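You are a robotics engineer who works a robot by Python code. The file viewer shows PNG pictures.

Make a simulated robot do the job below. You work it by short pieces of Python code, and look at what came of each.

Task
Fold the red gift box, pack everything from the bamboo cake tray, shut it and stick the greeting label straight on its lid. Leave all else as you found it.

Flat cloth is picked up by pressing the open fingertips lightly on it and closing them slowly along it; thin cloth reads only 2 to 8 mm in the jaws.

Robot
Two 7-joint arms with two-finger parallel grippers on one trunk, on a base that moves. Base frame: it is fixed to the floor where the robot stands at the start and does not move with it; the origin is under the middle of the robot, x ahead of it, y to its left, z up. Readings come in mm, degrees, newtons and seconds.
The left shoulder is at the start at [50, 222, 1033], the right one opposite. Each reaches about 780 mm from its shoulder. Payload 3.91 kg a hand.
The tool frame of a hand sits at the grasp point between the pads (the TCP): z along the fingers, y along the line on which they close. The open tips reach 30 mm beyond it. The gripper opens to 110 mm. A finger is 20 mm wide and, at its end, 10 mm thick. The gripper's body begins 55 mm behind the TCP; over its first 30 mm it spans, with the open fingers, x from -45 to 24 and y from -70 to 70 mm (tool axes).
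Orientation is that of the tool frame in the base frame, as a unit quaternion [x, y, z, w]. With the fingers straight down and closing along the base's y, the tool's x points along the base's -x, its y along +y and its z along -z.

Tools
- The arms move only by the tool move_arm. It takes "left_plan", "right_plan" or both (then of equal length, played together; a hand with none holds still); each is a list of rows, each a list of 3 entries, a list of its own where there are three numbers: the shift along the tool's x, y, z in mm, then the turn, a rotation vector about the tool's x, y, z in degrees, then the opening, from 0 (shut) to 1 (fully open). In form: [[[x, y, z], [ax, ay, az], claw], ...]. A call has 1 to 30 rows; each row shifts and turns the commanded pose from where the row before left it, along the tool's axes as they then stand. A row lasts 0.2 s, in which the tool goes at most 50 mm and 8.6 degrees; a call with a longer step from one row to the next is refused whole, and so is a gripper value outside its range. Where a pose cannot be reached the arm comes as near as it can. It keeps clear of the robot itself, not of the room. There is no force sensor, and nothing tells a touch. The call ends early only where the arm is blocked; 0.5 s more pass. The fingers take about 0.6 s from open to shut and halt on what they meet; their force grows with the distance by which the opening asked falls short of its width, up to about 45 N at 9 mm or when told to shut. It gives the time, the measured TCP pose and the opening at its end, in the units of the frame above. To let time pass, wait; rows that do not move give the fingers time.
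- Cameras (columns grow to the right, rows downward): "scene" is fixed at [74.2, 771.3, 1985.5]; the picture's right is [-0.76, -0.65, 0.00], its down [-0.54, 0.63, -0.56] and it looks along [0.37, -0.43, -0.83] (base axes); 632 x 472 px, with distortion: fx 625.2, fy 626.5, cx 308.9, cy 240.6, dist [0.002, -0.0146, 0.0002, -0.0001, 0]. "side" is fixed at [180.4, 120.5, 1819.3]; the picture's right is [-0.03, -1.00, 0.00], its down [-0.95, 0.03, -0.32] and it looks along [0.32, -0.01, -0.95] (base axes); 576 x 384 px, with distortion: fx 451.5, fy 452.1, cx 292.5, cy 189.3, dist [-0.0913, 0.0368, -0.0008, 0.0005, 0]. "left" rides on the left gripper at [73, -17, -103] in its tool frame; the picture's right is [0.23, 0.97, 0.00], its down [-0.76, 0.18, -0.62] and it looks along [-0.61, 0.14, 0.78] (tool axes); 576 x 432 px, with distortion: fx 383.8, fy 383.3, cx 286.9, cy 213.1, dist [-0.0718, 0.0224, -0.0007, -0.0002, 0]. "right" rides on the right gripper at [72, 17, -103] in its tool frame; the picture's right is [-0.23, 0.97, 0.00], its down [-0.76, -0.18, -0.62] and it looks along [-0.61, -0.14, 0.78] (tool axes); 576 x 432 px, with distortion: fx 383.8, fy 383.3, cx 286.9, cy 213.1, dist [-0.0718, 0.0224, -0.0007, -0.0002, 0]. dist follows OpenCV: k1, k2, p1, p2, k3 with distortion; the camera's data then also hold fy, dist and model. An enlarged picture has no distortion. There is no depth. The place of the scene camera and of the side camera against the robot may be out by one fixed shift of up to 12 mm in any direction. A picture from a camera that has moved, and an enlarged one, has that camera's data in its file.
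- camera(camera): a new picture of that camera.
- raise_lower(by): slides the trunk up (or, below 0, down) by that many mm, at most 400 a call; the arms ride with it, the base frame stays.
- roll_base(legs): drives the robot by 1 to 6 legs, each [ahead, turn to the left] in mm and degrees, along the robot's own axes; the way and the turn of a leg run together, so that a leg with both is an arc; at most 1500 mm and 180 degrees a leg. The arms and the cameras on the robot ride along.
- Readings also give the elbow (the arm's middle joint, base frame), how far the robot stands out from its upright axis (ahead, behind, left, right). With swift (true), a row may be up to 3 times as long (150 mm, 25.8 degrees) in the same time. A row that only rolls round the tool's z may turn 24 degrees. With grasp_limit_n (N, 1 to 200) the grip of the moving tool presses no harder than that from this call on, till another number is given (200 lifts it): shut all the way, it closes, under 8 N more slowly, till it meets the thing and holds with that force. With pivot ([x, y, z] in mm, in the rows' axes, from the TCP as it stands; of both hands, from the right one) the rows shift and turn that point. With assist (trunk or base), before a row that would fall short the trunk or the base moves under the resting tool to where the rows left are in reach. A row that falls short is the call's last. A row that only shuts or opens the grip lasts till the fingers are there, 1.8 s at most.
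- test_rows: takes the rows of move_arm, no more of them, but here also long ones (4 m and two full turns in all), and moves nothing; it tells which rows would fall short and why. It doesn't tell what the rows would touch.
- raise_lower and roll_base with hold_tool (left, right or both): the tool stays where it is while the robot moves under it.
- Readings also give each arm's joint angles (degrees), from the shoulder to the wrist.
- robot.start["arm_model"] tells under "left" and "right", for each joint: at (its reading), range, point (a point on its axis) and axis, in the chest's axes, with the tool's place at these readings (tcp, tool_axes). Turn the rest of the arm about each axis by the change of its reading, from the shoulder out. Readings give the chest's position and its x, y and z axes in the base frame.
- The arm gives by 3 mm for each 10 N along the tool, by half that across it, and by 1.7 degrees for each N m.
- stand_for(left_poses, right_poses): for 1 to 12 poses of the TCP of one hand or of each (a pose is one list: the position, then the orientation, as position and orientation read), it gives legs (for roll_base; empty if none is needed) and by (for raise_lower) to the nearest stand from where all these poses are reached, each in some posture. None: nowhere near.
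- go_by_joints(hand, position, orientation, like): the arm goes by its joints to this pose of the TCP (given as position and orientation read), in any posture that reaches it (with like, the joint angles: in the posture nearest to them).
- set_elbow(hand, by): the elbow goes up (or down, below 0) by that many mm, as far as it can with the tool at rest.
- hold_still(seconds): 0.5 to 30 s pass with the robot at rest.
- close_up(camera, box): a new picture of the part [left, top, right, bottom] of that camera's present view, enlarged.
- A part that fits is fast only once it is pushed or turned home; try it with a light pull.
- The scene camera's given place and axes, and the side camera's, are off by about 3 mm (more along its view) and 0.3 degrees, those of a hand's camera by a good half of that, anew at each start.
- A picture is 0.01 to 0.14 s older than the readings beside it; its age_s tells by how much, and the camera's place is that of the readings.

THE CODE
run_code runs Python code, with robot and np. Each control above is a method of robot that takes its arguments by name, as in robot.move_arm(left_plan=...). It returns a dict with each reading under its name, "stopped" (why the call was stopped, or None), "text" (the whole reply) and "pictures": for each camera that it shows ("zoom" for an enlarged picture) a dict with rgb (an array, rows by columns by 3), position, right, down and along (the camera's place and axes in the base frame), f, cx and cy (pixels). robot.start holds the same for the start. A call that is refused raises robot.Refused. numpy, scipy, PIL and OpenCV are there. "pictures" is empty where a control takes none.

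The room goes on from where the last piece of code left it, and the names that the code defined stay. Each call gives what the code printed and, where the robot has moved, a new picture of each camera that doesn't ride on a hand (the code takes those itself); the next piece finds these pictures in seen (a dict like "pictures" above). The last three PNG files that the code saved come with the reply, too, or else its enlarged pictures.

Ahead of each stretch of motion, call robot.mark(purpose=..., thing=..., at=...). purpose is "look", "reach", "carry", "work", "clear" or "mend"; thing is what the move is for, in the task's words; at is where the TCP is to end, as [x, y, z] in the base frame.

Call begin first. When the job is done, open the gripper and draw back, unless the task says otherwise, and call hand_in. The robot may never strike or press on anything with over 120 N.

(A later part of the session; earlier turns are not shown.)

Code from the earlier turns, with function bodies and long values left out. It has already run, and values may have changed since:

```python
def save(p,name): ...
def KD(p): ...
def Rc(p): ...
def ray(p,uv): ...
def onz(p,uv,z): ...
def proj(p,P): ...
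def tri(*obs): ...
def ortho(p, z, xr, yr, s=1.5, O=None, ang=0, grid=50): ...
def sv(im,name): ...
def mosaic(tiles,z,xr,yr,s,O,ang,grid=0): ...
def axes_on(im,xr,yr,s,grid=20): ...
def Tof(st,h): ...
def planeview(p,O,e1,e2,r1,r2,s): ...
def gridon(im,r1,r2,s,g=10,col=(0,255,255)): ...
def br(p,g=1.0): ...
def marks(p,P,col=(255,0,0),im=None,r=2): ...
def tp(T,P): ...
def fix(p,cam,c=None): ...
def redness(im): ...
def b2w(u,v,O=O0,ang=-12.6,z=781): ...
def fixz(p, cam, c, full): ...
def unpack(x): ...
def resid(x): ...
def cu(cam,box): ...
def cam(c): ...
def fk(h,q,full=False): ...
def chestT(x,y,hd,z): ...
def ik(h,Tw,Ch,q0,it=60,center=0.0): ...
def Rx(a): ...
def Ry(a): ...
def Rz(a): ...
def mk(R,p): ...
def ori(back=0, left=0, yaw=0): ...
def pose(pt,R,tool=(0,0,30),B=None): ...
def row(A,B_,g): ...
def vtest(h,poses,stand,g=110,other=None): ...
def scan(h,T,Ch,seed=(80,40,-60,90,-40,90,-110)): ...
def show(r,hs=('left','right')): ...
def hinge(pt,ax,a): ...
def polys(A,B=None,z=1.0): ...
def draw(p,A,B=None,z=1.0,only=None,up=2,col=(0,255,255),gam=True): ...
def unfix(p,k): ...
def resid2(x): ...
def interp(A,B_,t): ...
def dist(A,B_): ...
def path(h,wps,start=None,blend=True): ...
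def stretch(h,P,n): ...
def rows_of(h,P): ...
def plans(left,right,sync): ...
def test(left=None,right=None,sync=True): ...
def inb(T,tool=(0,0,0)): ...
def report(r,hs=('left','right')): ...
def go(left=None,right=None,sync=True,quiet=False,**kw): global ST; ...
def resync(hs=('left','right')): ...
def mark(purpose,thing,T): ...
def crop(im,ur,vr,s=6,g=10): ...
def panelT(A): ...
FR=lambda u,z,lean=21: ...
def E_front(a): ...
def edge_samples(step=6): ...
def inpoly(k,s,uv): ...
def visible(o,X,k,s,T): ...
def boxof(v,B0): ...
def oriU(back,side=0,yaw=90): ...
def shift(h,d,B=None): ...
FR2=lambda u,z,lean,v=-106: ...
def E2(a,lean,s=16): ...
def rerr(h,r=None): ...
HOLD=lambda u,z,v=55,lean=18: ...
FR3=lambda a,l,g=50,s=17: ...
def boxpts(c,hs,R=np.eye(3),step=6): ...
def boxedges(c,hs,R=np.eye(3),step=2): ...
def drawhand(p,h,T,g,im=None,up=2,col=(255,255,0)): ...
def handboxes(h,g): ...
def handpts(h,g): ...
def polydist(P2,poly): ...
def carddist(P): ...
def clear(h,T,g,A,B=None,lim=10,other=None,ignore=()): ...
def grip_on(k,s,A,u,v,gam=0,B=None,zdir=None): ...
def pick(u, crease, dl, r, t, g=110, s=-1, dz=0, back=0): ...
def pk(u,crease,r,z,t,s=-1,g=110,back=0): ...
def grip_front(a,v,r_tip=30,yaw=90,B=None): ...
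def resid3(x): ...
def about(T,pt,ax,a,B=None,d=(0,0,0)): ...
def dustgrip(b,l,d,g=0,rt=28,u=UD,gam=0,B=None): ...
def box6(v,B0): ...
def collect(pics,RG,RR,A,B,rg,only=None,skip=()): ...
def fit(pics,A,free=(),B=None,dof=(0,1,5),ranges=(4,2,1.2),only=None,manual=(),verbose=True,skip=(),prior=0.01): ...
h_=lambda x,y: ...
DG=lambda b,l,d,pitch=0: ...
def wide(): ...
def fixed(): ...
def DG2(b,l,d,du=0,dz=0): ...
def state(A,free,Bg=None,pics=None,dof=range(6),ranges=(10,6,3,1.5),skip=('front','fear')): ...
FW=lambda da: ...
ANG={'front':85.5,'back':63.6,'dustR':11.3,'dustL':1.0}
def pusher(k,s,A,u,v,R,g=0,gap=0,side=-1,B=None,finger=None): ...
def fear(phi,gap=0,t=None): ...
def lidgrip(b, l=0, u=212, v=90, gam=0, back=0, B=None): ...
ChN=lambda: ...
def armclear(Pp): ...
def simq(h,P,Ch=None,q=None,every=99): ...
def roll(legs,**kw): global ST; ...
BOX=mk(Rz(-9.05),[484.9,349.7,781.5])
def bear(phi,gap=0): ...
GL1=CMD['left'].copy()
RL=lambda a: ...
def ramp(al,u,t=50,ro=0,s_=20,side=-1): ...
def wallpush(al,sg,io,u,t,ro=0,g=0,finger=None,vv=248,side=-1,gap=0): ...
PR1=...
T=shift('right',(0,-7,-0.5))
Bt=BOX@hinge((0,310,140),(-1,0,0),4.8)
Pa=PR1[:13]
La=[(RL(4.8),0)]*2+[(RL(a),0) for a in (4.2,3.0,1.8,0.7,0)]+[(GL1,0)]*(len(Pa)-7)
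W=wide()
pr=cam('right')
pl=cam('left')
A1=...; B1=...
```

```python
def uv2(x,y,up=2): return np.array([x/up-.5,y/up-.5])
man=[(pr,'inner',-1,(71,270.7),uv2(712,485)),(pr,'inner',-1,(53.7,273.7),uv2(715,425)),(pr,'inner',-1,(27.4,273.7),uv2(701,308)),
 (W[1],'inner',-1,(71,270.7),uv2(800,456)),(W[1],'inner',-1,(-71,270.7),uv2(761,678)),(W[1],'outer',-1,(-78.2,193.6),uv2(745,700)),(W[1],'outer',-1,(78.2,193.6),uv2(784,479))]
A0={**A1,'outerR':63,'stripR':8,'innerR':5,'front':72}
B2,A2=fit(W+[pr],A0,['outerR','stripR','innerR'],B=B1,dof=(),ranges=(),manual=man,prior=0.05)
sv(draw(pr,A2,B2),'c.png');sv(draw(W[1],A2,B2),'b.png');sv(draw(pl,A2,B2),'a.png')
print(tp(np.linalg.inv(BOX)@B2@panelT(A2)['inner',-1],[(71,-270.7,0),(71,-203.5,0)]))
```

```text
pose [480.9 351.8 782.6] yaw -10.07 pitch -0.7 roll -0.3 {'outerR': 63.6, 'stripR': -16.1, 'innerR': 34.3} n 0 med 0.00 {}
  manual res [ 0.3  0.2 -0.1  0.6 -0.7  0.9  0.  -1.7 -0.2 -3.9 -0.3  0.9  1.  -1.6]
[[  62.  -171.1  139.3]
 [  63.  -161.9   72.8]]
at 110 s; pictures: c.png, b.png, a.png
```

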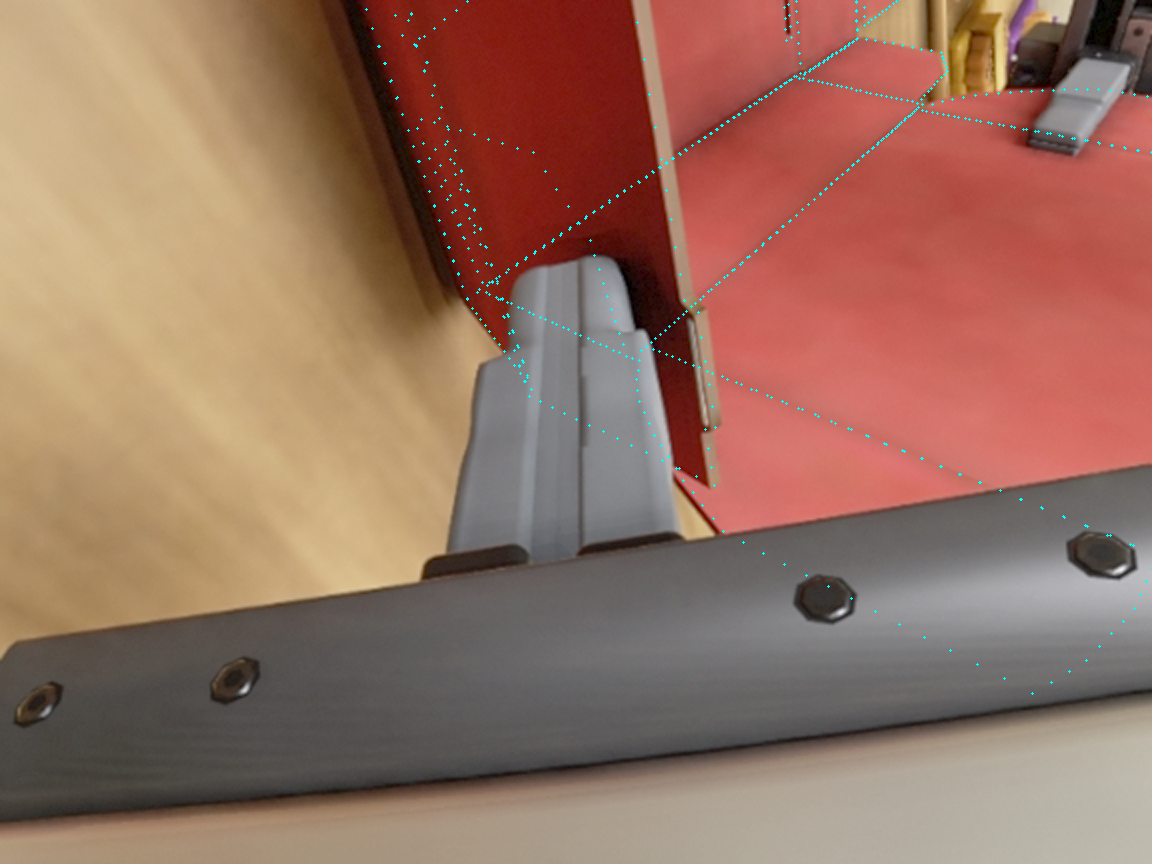

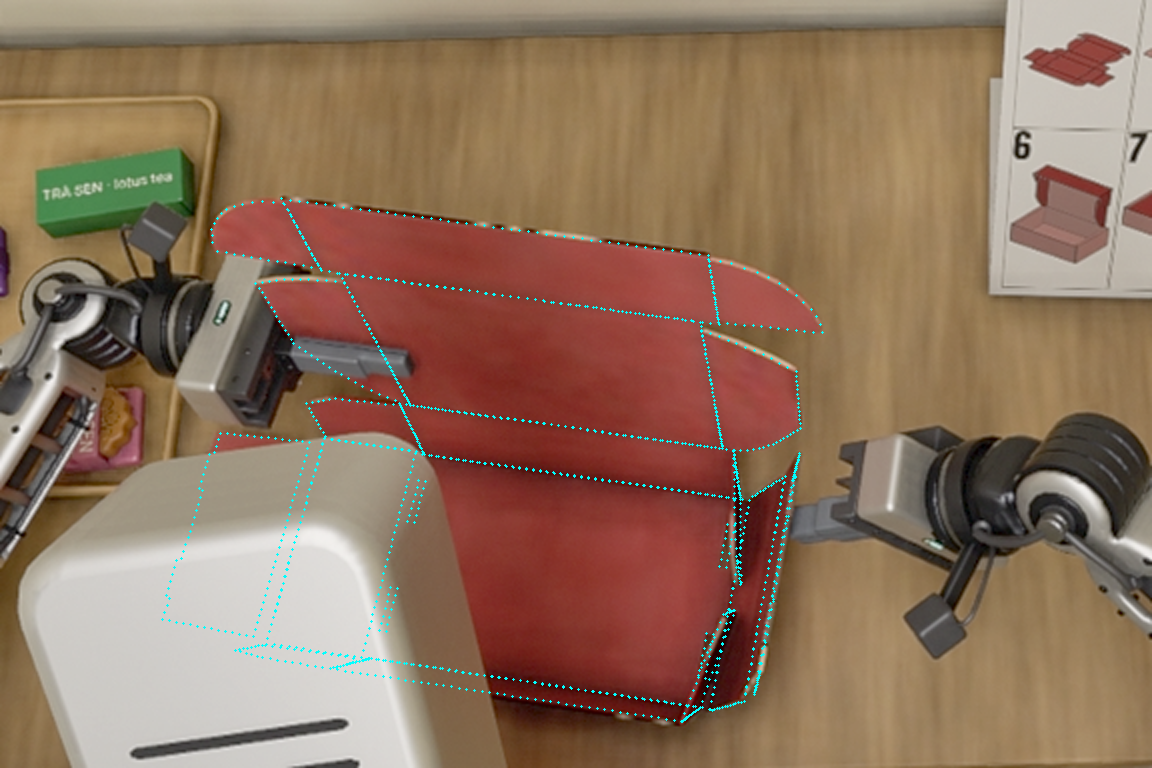

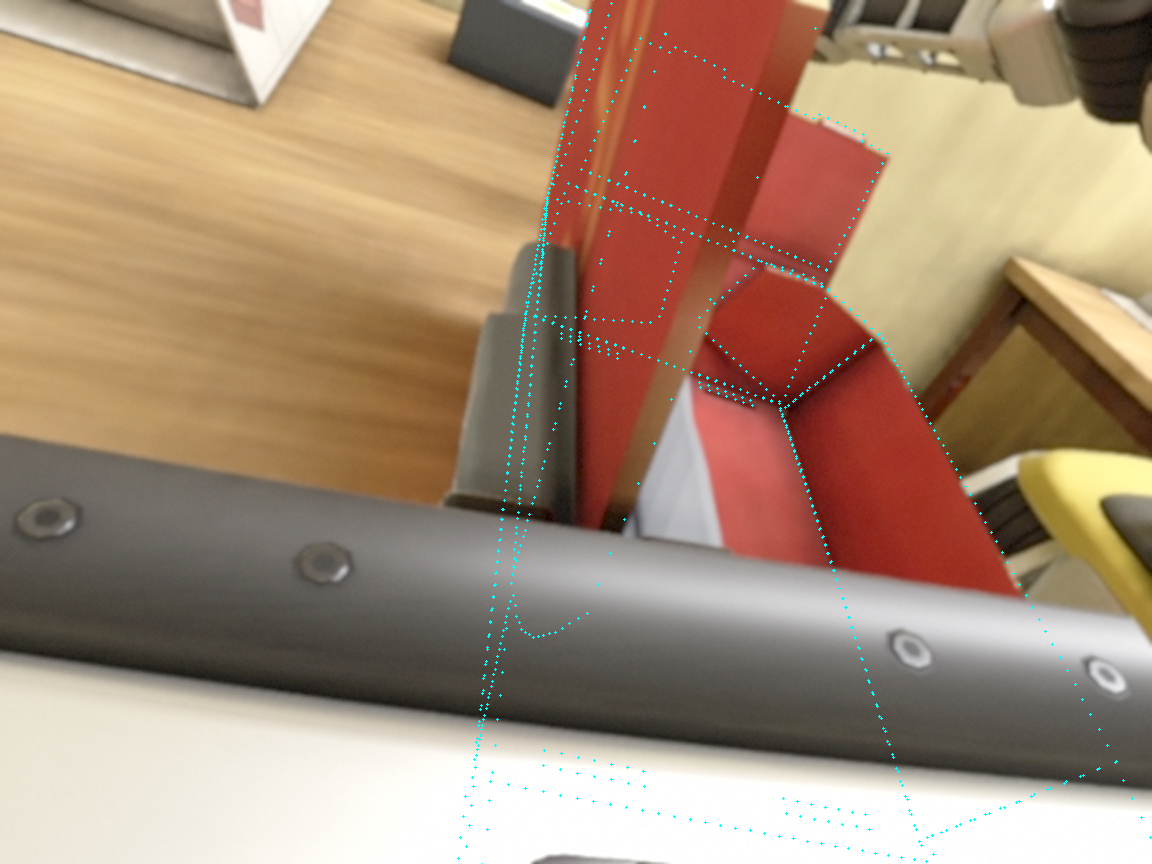

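```python
BOX0=BOX.copy()
BOX=mk(Rz(-9.8),(482.0,351.3,781.5))
def straddle(P1,g,t,u,side=-1,back=0):
    # P1=(w,z) of the inner finger's pad-side tip edge; gripper leans outward by t, closes along v, camera toward robot
    R=ori(back,side*t)
    return pose((u,side*P1[0],P1[1]),R,tool=(0,-side*g/2,30))
def innerpt(al,sg,io,r,off=.75):
    a,b,c=np.radians([al,al+sg,al+sg+io])
    H=np.array([124.3,.75])+69.3*np.array([np.cos(a),np.sin(a)])+9.9*np.array([np.cos(b),np.sin(b)])
    return H+r*np.array([np.cos(c),np.sin(c)])+off*np.array([np.sin(c),-np.cos(c)])
def foldrows(tab,side=-1):
    out=[]
    for al,sg,io,r,t,u,gfix in tab:
        psi=al+sg+io;P=innerpt(al,sg,io,r);tt=np.radians(t)
        # which edge of the 9 mm thick tip touches: the back edge while psi+t<180
        if psi+t<180: P=P+8.5*np.array([np.cos(tt),-np.sin(tt)])
        g=(125.3-P[0])/np.cos(tt) if gfix is None else gfix
        out.append((straddle(P,g,t,u,side),g))
        P2=P+g*np.array([np.cos(tt),-np.sin(tt)])
        print('psi %3d P1'%psi,P.round(1),'g %.1f'%g,'P2',P2.round(1))
    return out
TAB=[(71,10,9,45,46,15,0),(78,11,10,45,46,10,0),(85,12,11,45,45,7,4),(91,14,12,45,45,5,14),(93,20,16,45,44,5,28),(93,27,21,45,42,5,42),(93,34,26,45,39,5,54),
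     (93,41,31,45,35,5,62),(93,47,37,45,31,5,67),(92,53,43,45,27,5,None)]
PA=foldrows(TAB)
TAB2=[(91,58,50,45,22,5,None),(90,63,56,45,17,5,None),(90,68,62,45,12,5,None),(90,72,69,45,8,5,None),(90,75,77,45,4,5,None),(90,78,84,45,1,5,None),(90,80,91,45,0,5,None),(90,82,98,45,0,5,None)]
PB=foldrows(TAB2)
LA=[(GL1,0)]*3+[(interp(GL1,lidgrip(88.5,u=212,v=89),s),0) for s in (.25,.5,.75,1)]
LA+=[LA[-1]]*(len(PA)-len(LA))
print(inb(GL1,(0,0,30)),inb(lidgrip(82,u=212,v=89),(0,0,30)),inb(LA[-1][0],(0,0,30)))
simq('right',PA+PB,every=3)
print(test(left=LA+[LA[-1]]*len(PB),right=PA+PB,sync=False))
for (T,g),tb in zip(PA+PB,TAB+TAB2):
    print(tb[:3],clear('right',T,g,{**ANG,'back':88,'lid':.5,'front':72,'outerR':tb[0],'stripR':tb[1],'innerR':tb[2]},lim=8))
```

```text
psi  90 P1 [155.1 114.9] g 0.0 P2 [155.1 114.9]
psi  99 P1 [138.5 116.9] g 0.0 P2 [138.5 116.9]
psi 108 P1 [122.  116.6] g 4.0 P2 [124.8 113.8]
psi 117 P1 [106.8 114. ] g 14.0 P2 [116.7 104.1]
psi 129 P1 [ 95.2 108.6] g 28.0 P2 [115.3  89.2]
psi 141 P1 [ 81.2 107.4] g 42.0 P2 [112.4  79.3]
psi 153 P1 [75. 99.] g 54.0 P2 [116.9  65. ]
psi 165 P1 [70.5 89.4] g 62.0 P2 [121.3  53.9]
psi 177 P1 [68.2 79.4] g 67.0 P2 [125.6  44.9]
psi 188 P1 [69.1 70.2] g 63.1 P2 [125.3  41.5]
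psi 199 P1 [71.8 61.2] g 57.7 P2 [125.3  39.6]
psi 209 P1 [75.8 53.4] g 51.8 P2 [125.3  38.2]
psi 220 P1 [80.2 45.4] g 46.1 P2 [125.3  35.8]
psi 231 P1 [86.  38.6] g 39.7 P2 [125.3  33.1]
psi 242 P1 [92.9 33.2] g 32.4 P2 [125.3  31. ]
psi 252 P1 [100.   29.5] g 25.3 P2 [125.3  29.1]
psi 261 P1 [106.8  27.4] g 18.5 P2 [125.3  27.4]
psi 270 P1 [113.7  26.4] g 11.6 P2 [125.3  26.4]
[ 98.5  89.9 134.7] [ 95.5  89.  134.7] [ 80.2  89.  136. ]
   right 0 [  36   67  -25  135  -76   70 -114] err 0 0 elbow [ 277. -170.  941.]
   right 3 [  44   56  -34  137  -86   73 -102] err 0 0 elbow [ 322. -141.  916.]
   right 6 [ 47  50 -41 136 -95  79 -97] err 0 0 elbow [ 349. -119.  905.]
   right 9 [  54   43  -50  134 -100   90  -92] err 0 0 elbow [381. -93. 908.]
   right 12 [  62   35  -59  129 -101  103  -85] err 0 0 elbow [419. -56. 919.]
   right 15 [  65   30  -65  125 -102  111  -82] err 0 0 elbow [437. -32. 926.]
   right 17 [  65   30  -65  125 -102  111  -83] err 0 0 elbow [435. -36. 926.]
   arm clearance {}
18 rows: every row is in reach
(71, 10, 9) {'tip+1>innerR': 0.0, 'tip-1>innerR': 5.9}
(78, 11, 10) {'tip+1>innerR': 0.0, 'tip-1>innerR': 4.9}
(85, 12, 11) {'tip+1>innerR': 0.0, 'tip-1>innerR': 5.7}
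(91, 14, 12) {'tip+1>innerR': 0.0, 'tip-1>innerR': 7.0}
(93, 20, 16) {'tip-1>stripR': 5.8, 'tip+1>innerR': 0.0, 'tip-1>innerR': 4.4}
(93, 27, 21) {'tip-1>outerR': 2.7, 'tip-1>stripR': 0.0, 'tip+1>innerR': 0.0, 'tip-1>innerR': 0.7}
(93, 34, 26) {'tip-1>bearR': 5.1, 'tip-1>outerR': 0.0, 'tip-1>stripR': 0.4, 'tip+1>innerR': 0.0}
(93, 41, 31) {'tip-1>bearR': 0.0, 'tip-1>outerR': 0.0, 'tip+1>innerR': 0.0}
(93, 47, 37) {'tip-1>bearR': 0.0, 'tip-1>outerR': 2.9, 'tip+1>innerR': 0.0}
(92, 53, 43) {'tip-1>bearR': 0.0, 'tip-1>outerR': 1.7, 'tip+1>innerR': 0.0}
(91, 58, 50) {'tip-1>bearR': 0.0, 'tip-1>outerR': 0.9, 'tip+1>innerR': 0.0}
(90, 63, 56) {'tip-1>bearR': 0.0, 'fin-1>bearR': 7.0, 'tip-1>outerR': 0.2, 'tip+1>innerR': 0.0}
(90, 68, 62) {'tip-1>fearR': 7.9, 'tip-1>bearR': 0.0, 'fin-1>bearR': 5.0, 'tip-1>outerR': 0.2, 'fin-1>outerR': 6.1, 'tip+1>innerR': 0.0}
(90, 72, 69) {'tip-1>fearR': 7.2, 'tip-1>bearR': 0.0, 'fin-1>bearR': 2.9, 'tip-1>outerR': 0.2, 'fin-1>outerR': 4.1, 'fin-1>stripR': 6.1, 'tip+1>innerR': 0.0}
(90, 75, 77) {'tip-1>fearR': 6.7, 'tip-1>bearR': 0.0, 'fin-1>bearR': 1.0, 'tip-1>outerR': 0.2, 'fin-1>outerR': 2.2, 'fin-1>stripR': 3.8, 'tip+1>innerR': 0.0}
(90, 78, 84) {'tip-1>fearR': 6.7, 'tip-1>bearR': 0.0, 'fin-1>bearR': 0.0, 'tip-1>outerR': 0.2, 'fin-1>outerR': 0.7, 'fin-1>stripR': 2.4, 'tip+1>innerR': 0.0}
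(90, 80, 91) {'tip-1>fearR': 7.0, 'tip-1>bearR': 0.0, 'fin-1>bearR': 0.0, 'tip-1>outerR': 0.2, 'fin-1>outerR': 0.2, 'fin+1>stripR': 7.7, 'fin-1>stripR': 0.9, 'tip+1>innerR': 0.0, 'fin+1>innerR': 4.4}
(90, 82, 98) {'tip-1>fearR': 7.1, 'tip-1>bearR': 0.0, 'fin-1>bearR': 0.0, 'tip-1>outerR': 0.2, 'fin-1>outerR': 0.2, 'fin+1>stripR': 1.1, 'fin-1>stripR': 1.0, 'tip+1>innerR': 0.0, 'fin+1>innerR': 0.0}
at 110 s; pictures: scene, side
```

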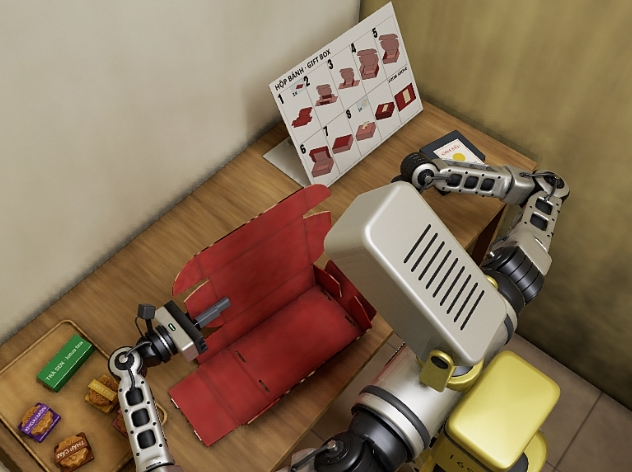

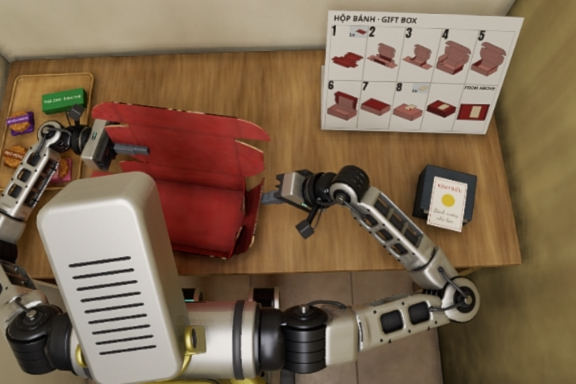

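```python
TAB=[(71,10,9,45,46,15,0),(78,11,10,45,46,10,0),(85,12,11,45,45,7,10),(91,14,12,45,45,5,28),(93,20,16,45,44,5,46),(93,27,21,45,42,5,61),(93,34,26,45,39,5,66),
     (93,41,31,45,35,5,68),(93,47,37,45,31,5,67.5),(92,53,43,45,27,5,None)]
PA=foldrows(TAB)
GL2=about(GL1,(76.7,0,.75),(0,-1,0),8)
LA=[(GL1,0)]*2+[(about(GL1,(76.7,0,.75),(0,-1,0),a),0) for a in (1.5,3.5,5.5,7,8)]
mark('work','right side wall of the red gift box',PA[6][0])
go(left=LA,right=PA[:7],sync=False)
W=wide();pr=cam('right');pl=cam('left')
A0={**ANG,'back':87,'lid':2,'front':72,'fearR':87,'bearR':87,'outerR':93,'stripR':34,'innerR':26}
B1,A1=state(A0,['back','lid'],BOX,W+fixed()[:4],skip=('front','fear','bear','innerR','stripR','outerR'))
sv(draw(pl,A1,B1),'a.png');sv(draw(pr,A1,B1),'c.png');sv(draw(W[0],A1,B1),'b.png')
```

```text
psi  90 P1 [155.1 114.9] g 0.0 P2 [155.1 114.9]
psi  99 P1 [138.5 116.9] g 0.0 P2 [138.5 116.9]
psi 108 P1 [122.  116.6] g 10.0 P2 [129.  109.6]
psi 117 P1 [106.8 114. ] g 28.0 P2 [126.6  94.2]
psi 129 P1 [ 95.2 108.6] g 46.0 P2 [128.3  76.7]
psi 141 P1 [ 81.2 107.4] g 61.0 P2 [126.6  66.6]
psi 153 P1 [75. 99.] g 66.0 P2 [126.3  57.4]
psi 165 P1 [70.5 89.4] g 68.0 P2 [126.2  50.4]
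psi 177 P1 [68.2 79.4] g 67.5 P2 [126.   44.7]
psi 188 P1 [69.1 70.2] g 63.1 P2 [125.3  41.5]
stopped None t 111.5 chest [143.9, 324.1, 1031.0] out [506.0, 293.0, 514.0, 515.0]
  left tip(box) [ 80.9  90.  136.3] meas-cmd(box) [ 1.3  0.  -0.2] ang 0.2 w 2.3 q [ 44  50 -45  90 -30  71 -84] elbow [349.5, 764.5, 896.4]
  right tip(box) [   4.4 -101.7   79.8] meas-cmd(box) [-0.7 -1.2  1.5] ang 0.5 w 66.5 q [ 45  51 -40 137 -95  78 -99] elbow [339.0, -120.3, 903.3]
pose [480.3 352.2 781.6] yaw -9.41 pitch -0.1 roll -0.1 {'back': 85.3, 'lid': 4.5} n 665 med 0.25 {'dustL': 74, 'dustR': 64, 'tuckL': 68, 'tuckR': 79, 'tearL': 50, 'tearR': 50, 'outerL': 8, 'stripL': 5, 'innerL': 49, 'innerR': 66, 'slot1L': 36, 'slot2L': 36, 'outerR': 7}
[[-79.4, 124.0, -0.1], [-77.7, -124.0, 0.2], [74.0, 125.1, 0.1], [75.7, -122.9, 0.3]]
at 112 s; pictures: scene, side, a.png, c.png, b.png
```

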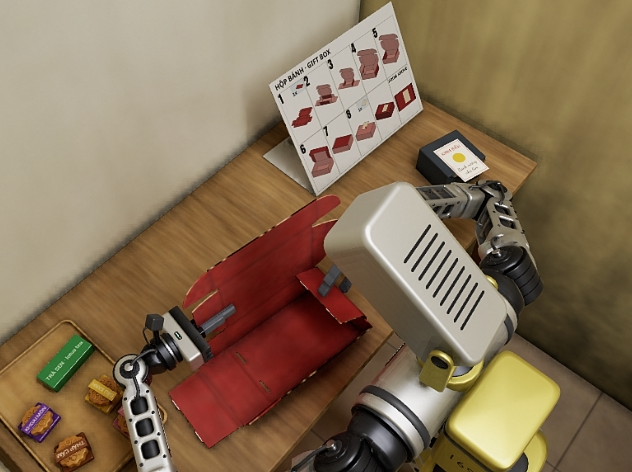

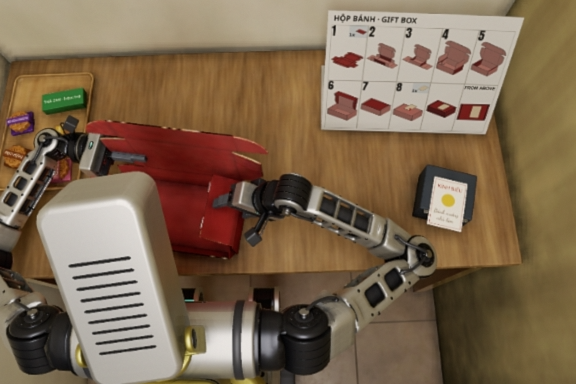

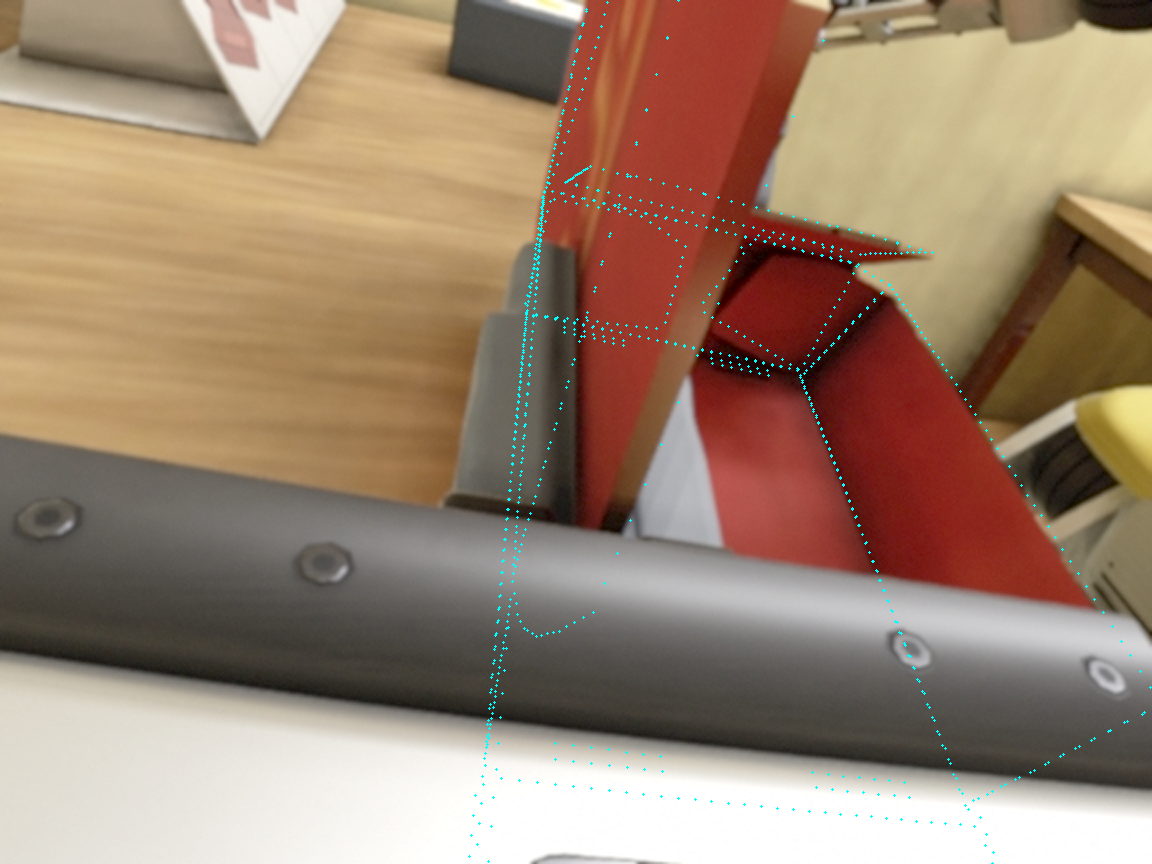

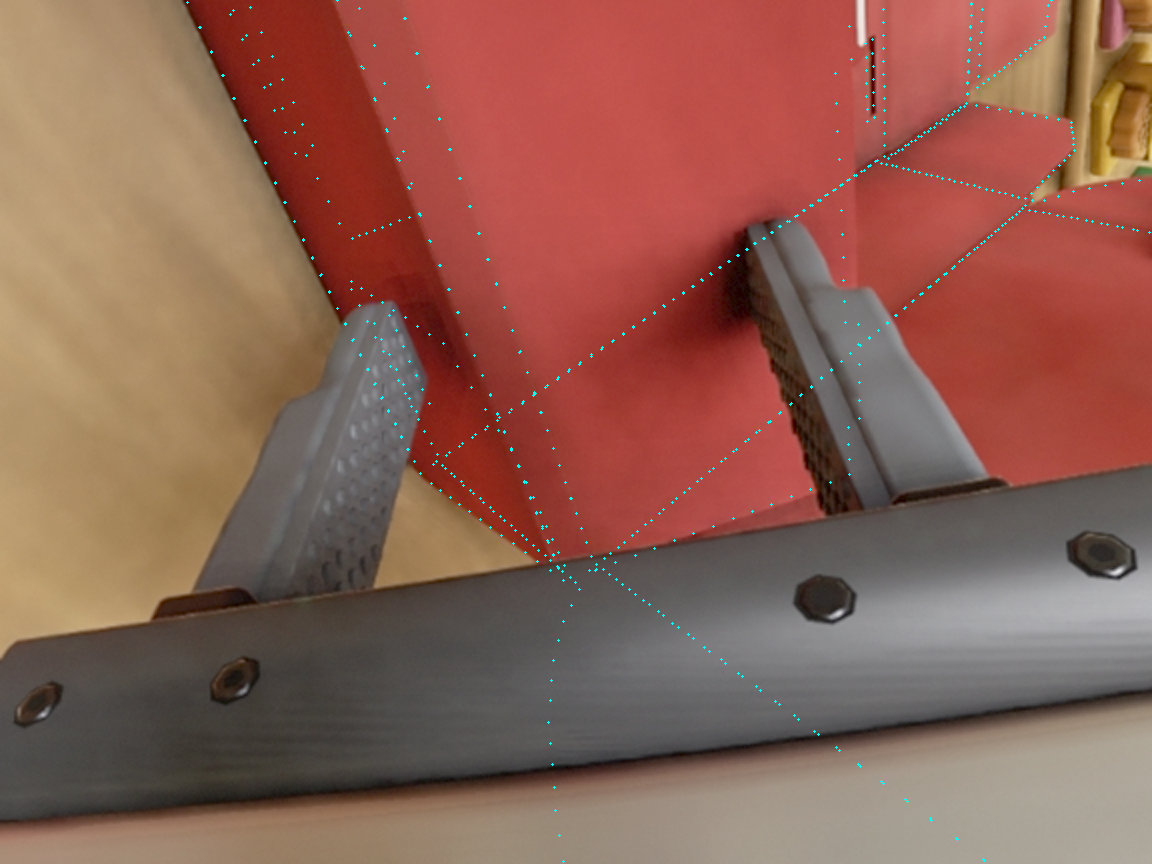

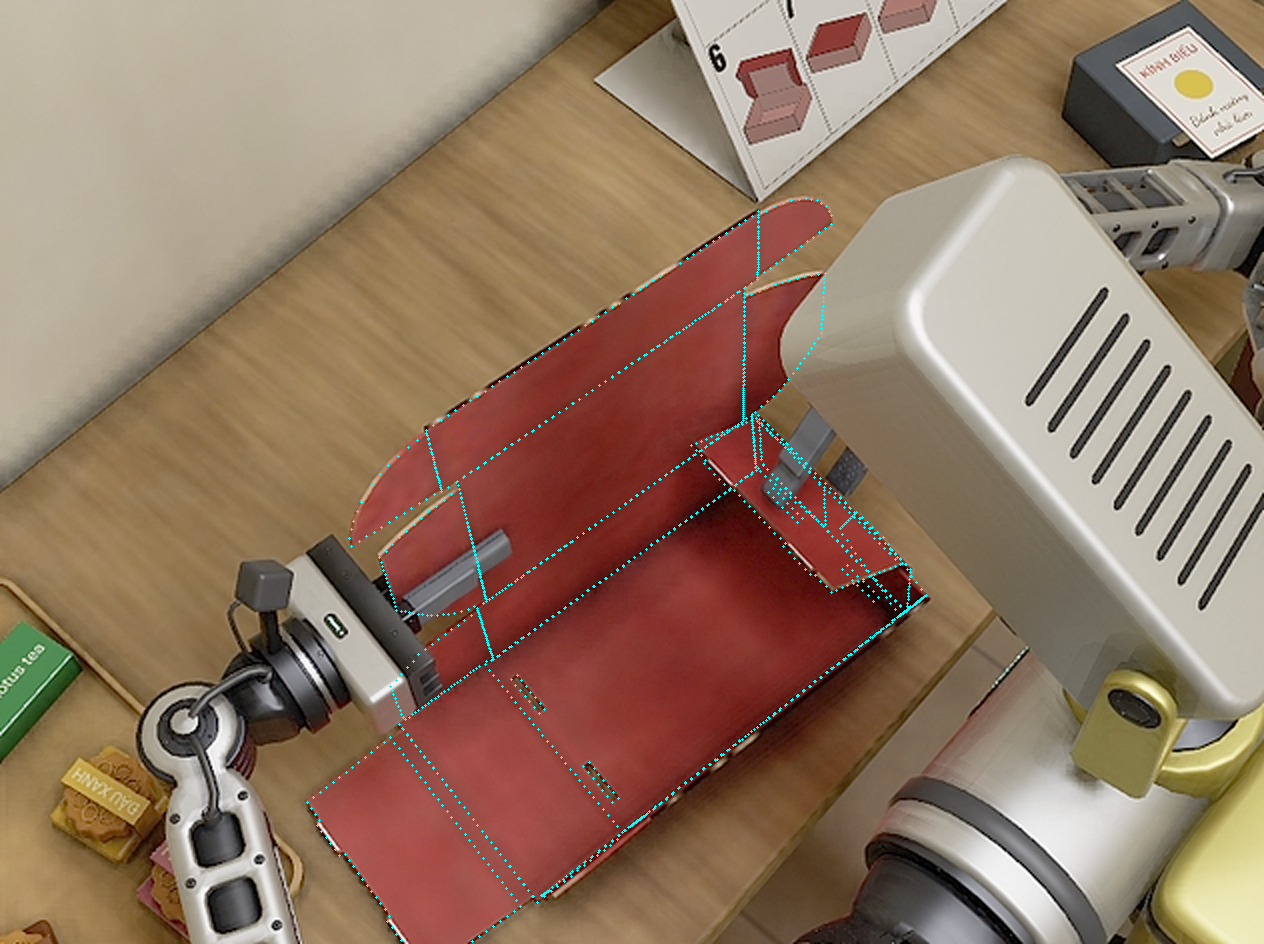

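```python
z=cu('left',[330,85,490,205])
z2=cu('scene',[290,255,380,345])
for fe in (87,100):
    sv(draw(z,{**A1,'fearR':fe,'front':73,'stripR':38,'innerR':22},B1),'a%d.png'%fe)
sv(draw(z2,{**A1,'fearR':100,'front':73,'stripR':38,'innerR':22},B1),'b.png')
```

```text
at 112 s; pictures: a87.png, a100.png, b.png
```

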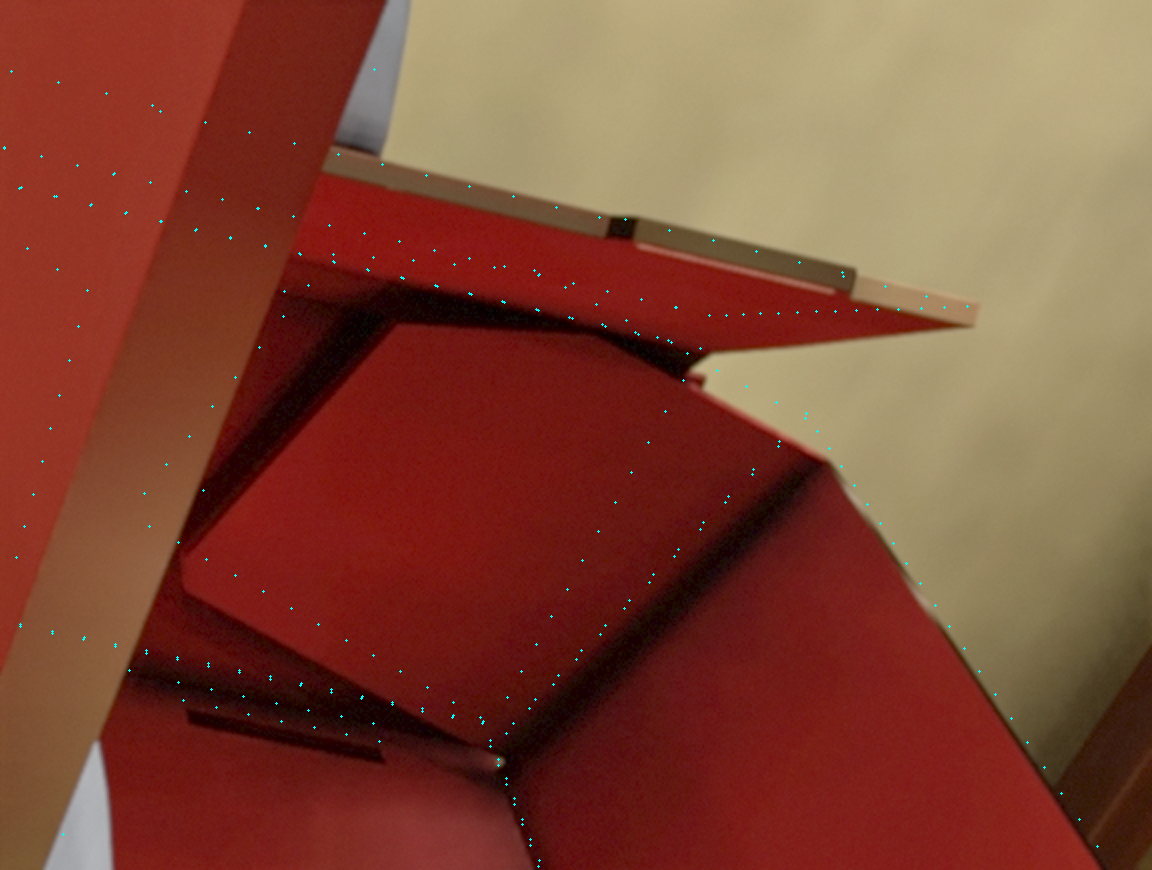

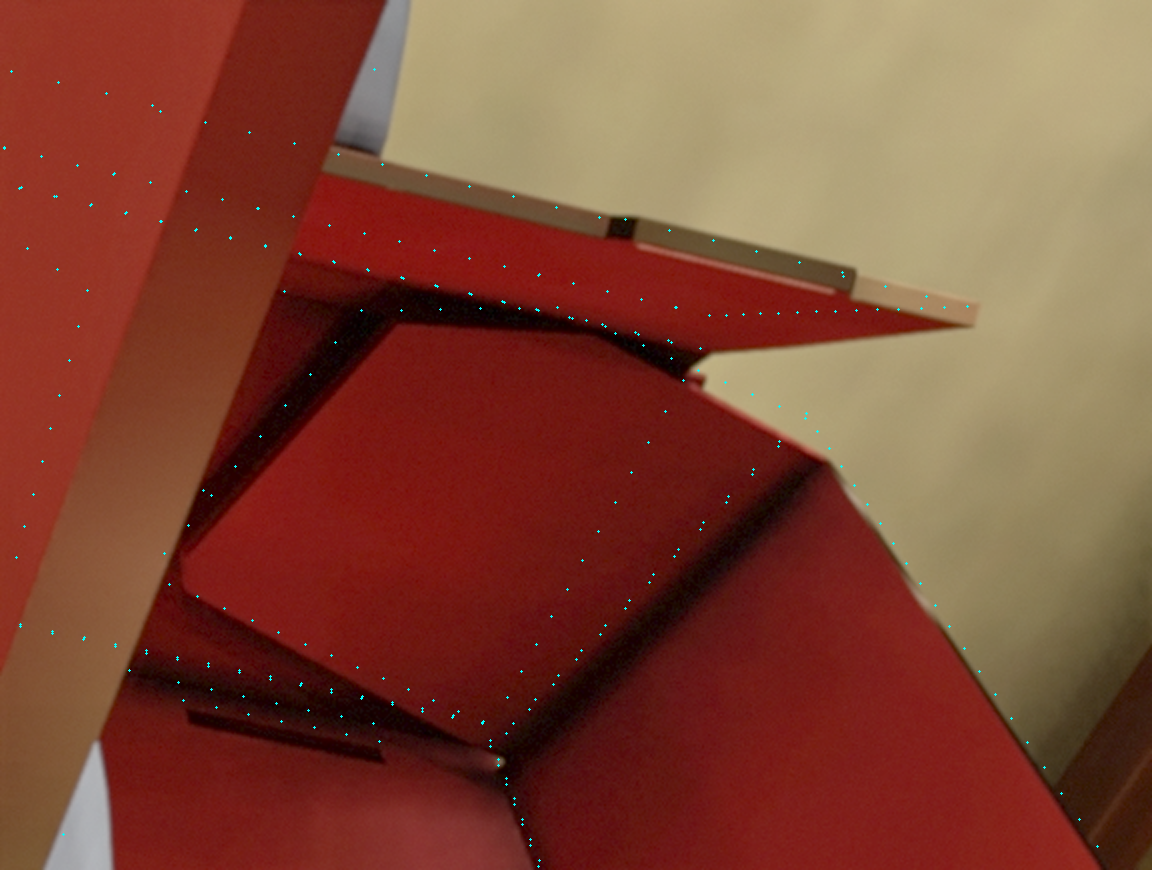

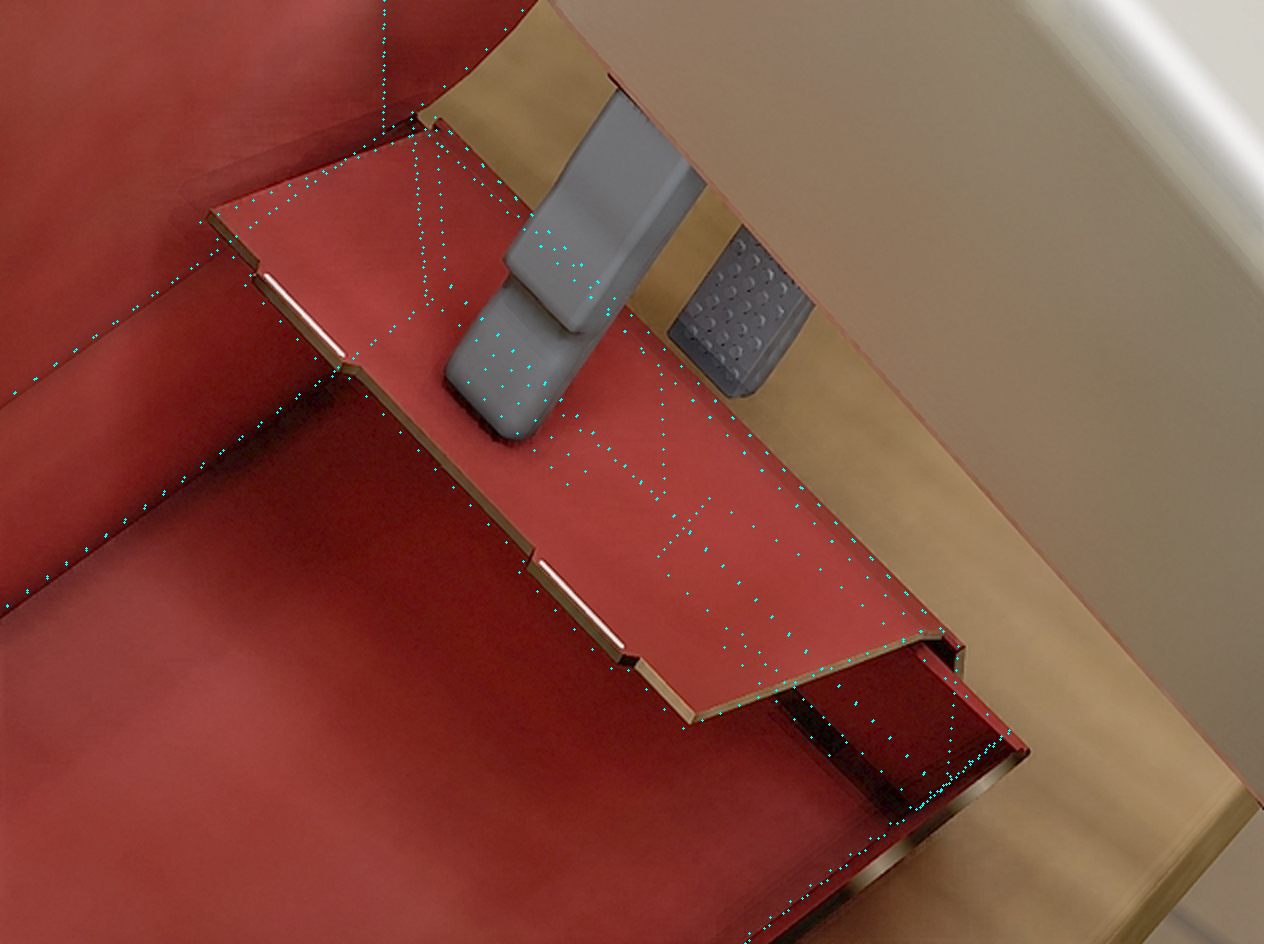

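```python
man=[(z,'fear',-1,(-127.7,190),uv2(400,323)),(z,'fear',-1,(-140.4,165),uv2(595,333)),(z,'fear',-1,(-143.5,117.6),uv2(828,463)),(z,'fear',-1,(-84,190),uv2(180,560)),(z,'fear',-1,(-80,186),uv2(188,592)),
 (z,'inner',-1,(-71,270.7),uv2(976,315)),(z,'inner',-1,(-73.8,203.5),uv2(708,350)),(z,'outer',-1,(-78.2,193.6),uv2(705,378)),(z,'base',-1,(-76.7,117.6),uv2(503,765)),(z,'base',-1,(-56.5,112),uv2(384,762)),(z,'base',-1,(-24.6,112),uv2(190,722)),
 (z2,'fear',-1,(-143.5,117.6),uv2(1027,750)),(z2,'inner',-1,(-71,270.7),uv2(694,720)),(z2,'inner',-1,(71,270.7),uv2(210,215)),(z2,'outer',-1,(-78.2,193.6),uv2(962,648)),(z2,'outer',-1,(78.2,193.6),uv2(438,120)),(z2,'inner',-1,(-73.8,203.5),uv2(930,635))]
B2,A2=fit([z,z2],{**A1,'fearR':100,'front':70},['front','fearR','outerR','stripR','innerR'],B=B1,dof=(0,1,2,5),ranges=(),manual=man,prior=0.02)
PT=panelT(A2)
print('ear peak',tp(PT['fear',-1],(-140.4,-165,.75)),'ear tip',tp(PT['fear',-1],(-127.7,-190,.75)),'H2',tp(PT['inner',-1],(0,-203.5,.75)),'H1',tp(PT['strip',-1],(0,-193.6,.75)))
sv(draw(z,A2,B2),'a.png');sv(draw(z2,A2,B2),'b.png')
```

```text
pose [479.4 352.7 778.7] yaw -9.59 pitch -0.1 roll -0.1 {'front': 69.9, 'fearR': 100.9, 'outerR': 92.2, 'stripR': 41.7, 'innerR': 16.2} n 0 med 0.00 {}
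  manual res [-0.1  0.3 -0.5 -0.3 -0.8 -1.7  1.  -0.1  0.2 -0.3 -0.6 -1.5 -0.  -1.9 -0.9 -1.7 -1.6  0.1 -0.7 -0.1 -0.9 -0.2 -1.1  2.1  0.   1.3  0.5  0.9  0.4
  1.6  1.2  1.3 -1.   1.6]
ear peak [ -54.8 -108.7   76.6] ear tip [ -27.4 -103.9   73.1] H2 [   0.  -114.8   77.1] H1 [   0.  -121.7   70. ]
at 112 s; pictures: a.png, b.png
```

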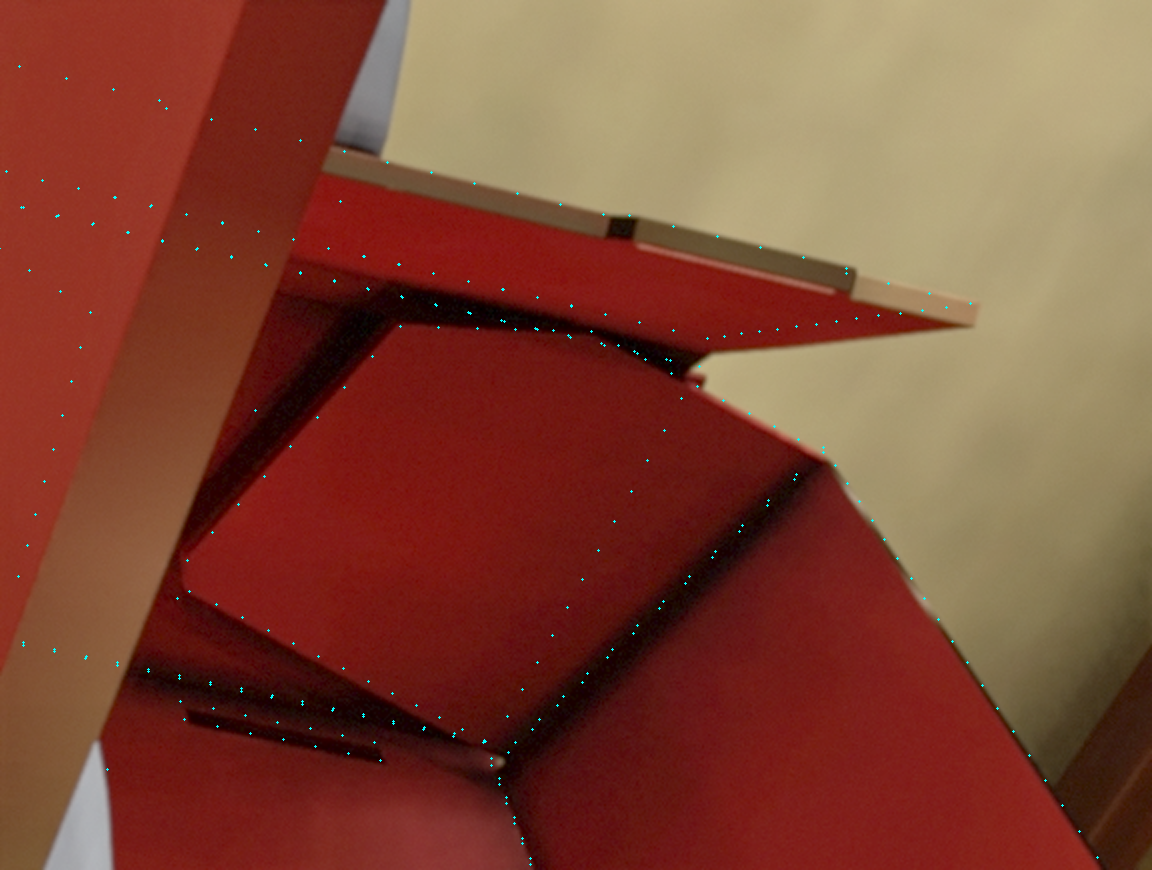

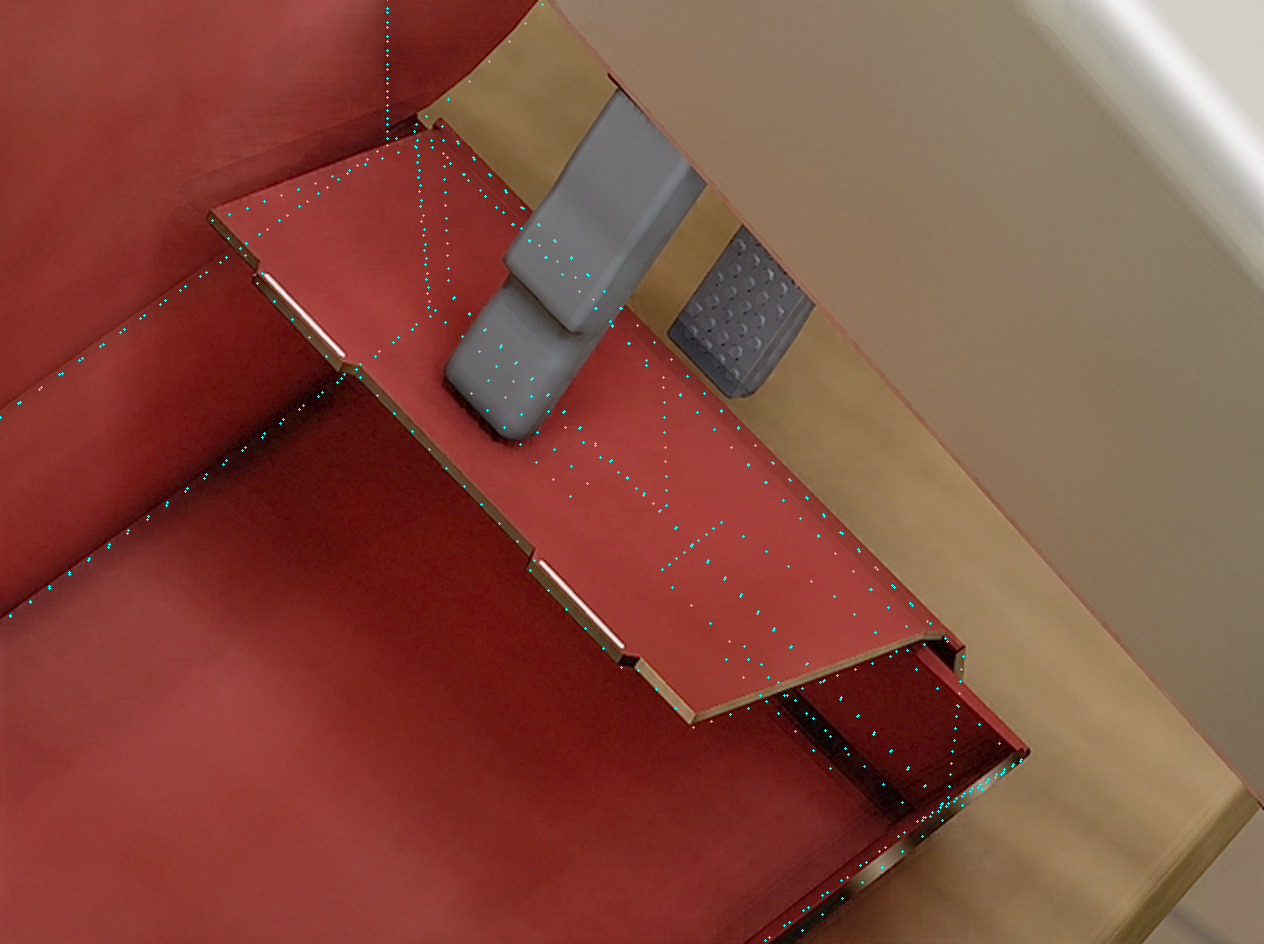

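```python
BOX=mk(Rz(-9.45),(480.3,352.0,781.5))
TAB=[(93,47,25,45,35,3,68),(93,52,32,45,31,0,67.5),(92,56,40,45,27,0,None),(91,58,50,45,22,0,None),(90,63,56,45,17,0,None)]
PA=foldrows(TAB)
mark('work','right side wall of the red gift box',PA[-1][0])
go(right=PA,sync=False)
def lookR():
    global z,z2,pr
    z=cu('left',[330,85,490,205]);z2=cu('scene',[290,255,380,345]);pr=cam('right')
lookR()
A0={**A2,'outerR':90,'stripR':63,'innerR':56}
sv(draw(z,A0,B2),'a.png');sv(draw(z2,A0,B2),'b.png');sv(draw(pr,A0,BOX),'c.png')
```

```text
psi 165 P1 [69.8 88.7] g 68.0 P2 [125.5  49.7]
psi 177 P1 [67.7 78.7] g 67.5 P2 [125.5  44. ]
psi 188 P1 [68.8 69.7] g 63.4 P2 [125.3  41. ]
psi 199 P1 [71.8 61.2] g 57.7 P2 [125.3  39.6]
psi 209 P1 [75.8 53.4] g 51.8 P2 [125.3  38.2]
stopped None t 113.1 chest [143.1, 323.8, 1032.0] out [506.0, 293.0, 513.0, 462.0]
  left tip(box) [ 82.1  87.8 135.8] meas-cmd(box) [ 0.3 -1.3 -0.7] ang 0.3 w 2.3 q [ 44  50 -45  90 -30  72 -84] elbow [349.6, 762.7, 897.6]
  right tip(box) [   0.4 -101.5   54.6] meas-cmd(box) [ 0.1 -1.8  8.5] ang 1.7 w 52.2 q [  59   38  -54  132 -100   99  -87] elbow [406.1, -69.6, 916.5]
at 113 s; pictures: scene, side, a.png, b.png, c.png
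```

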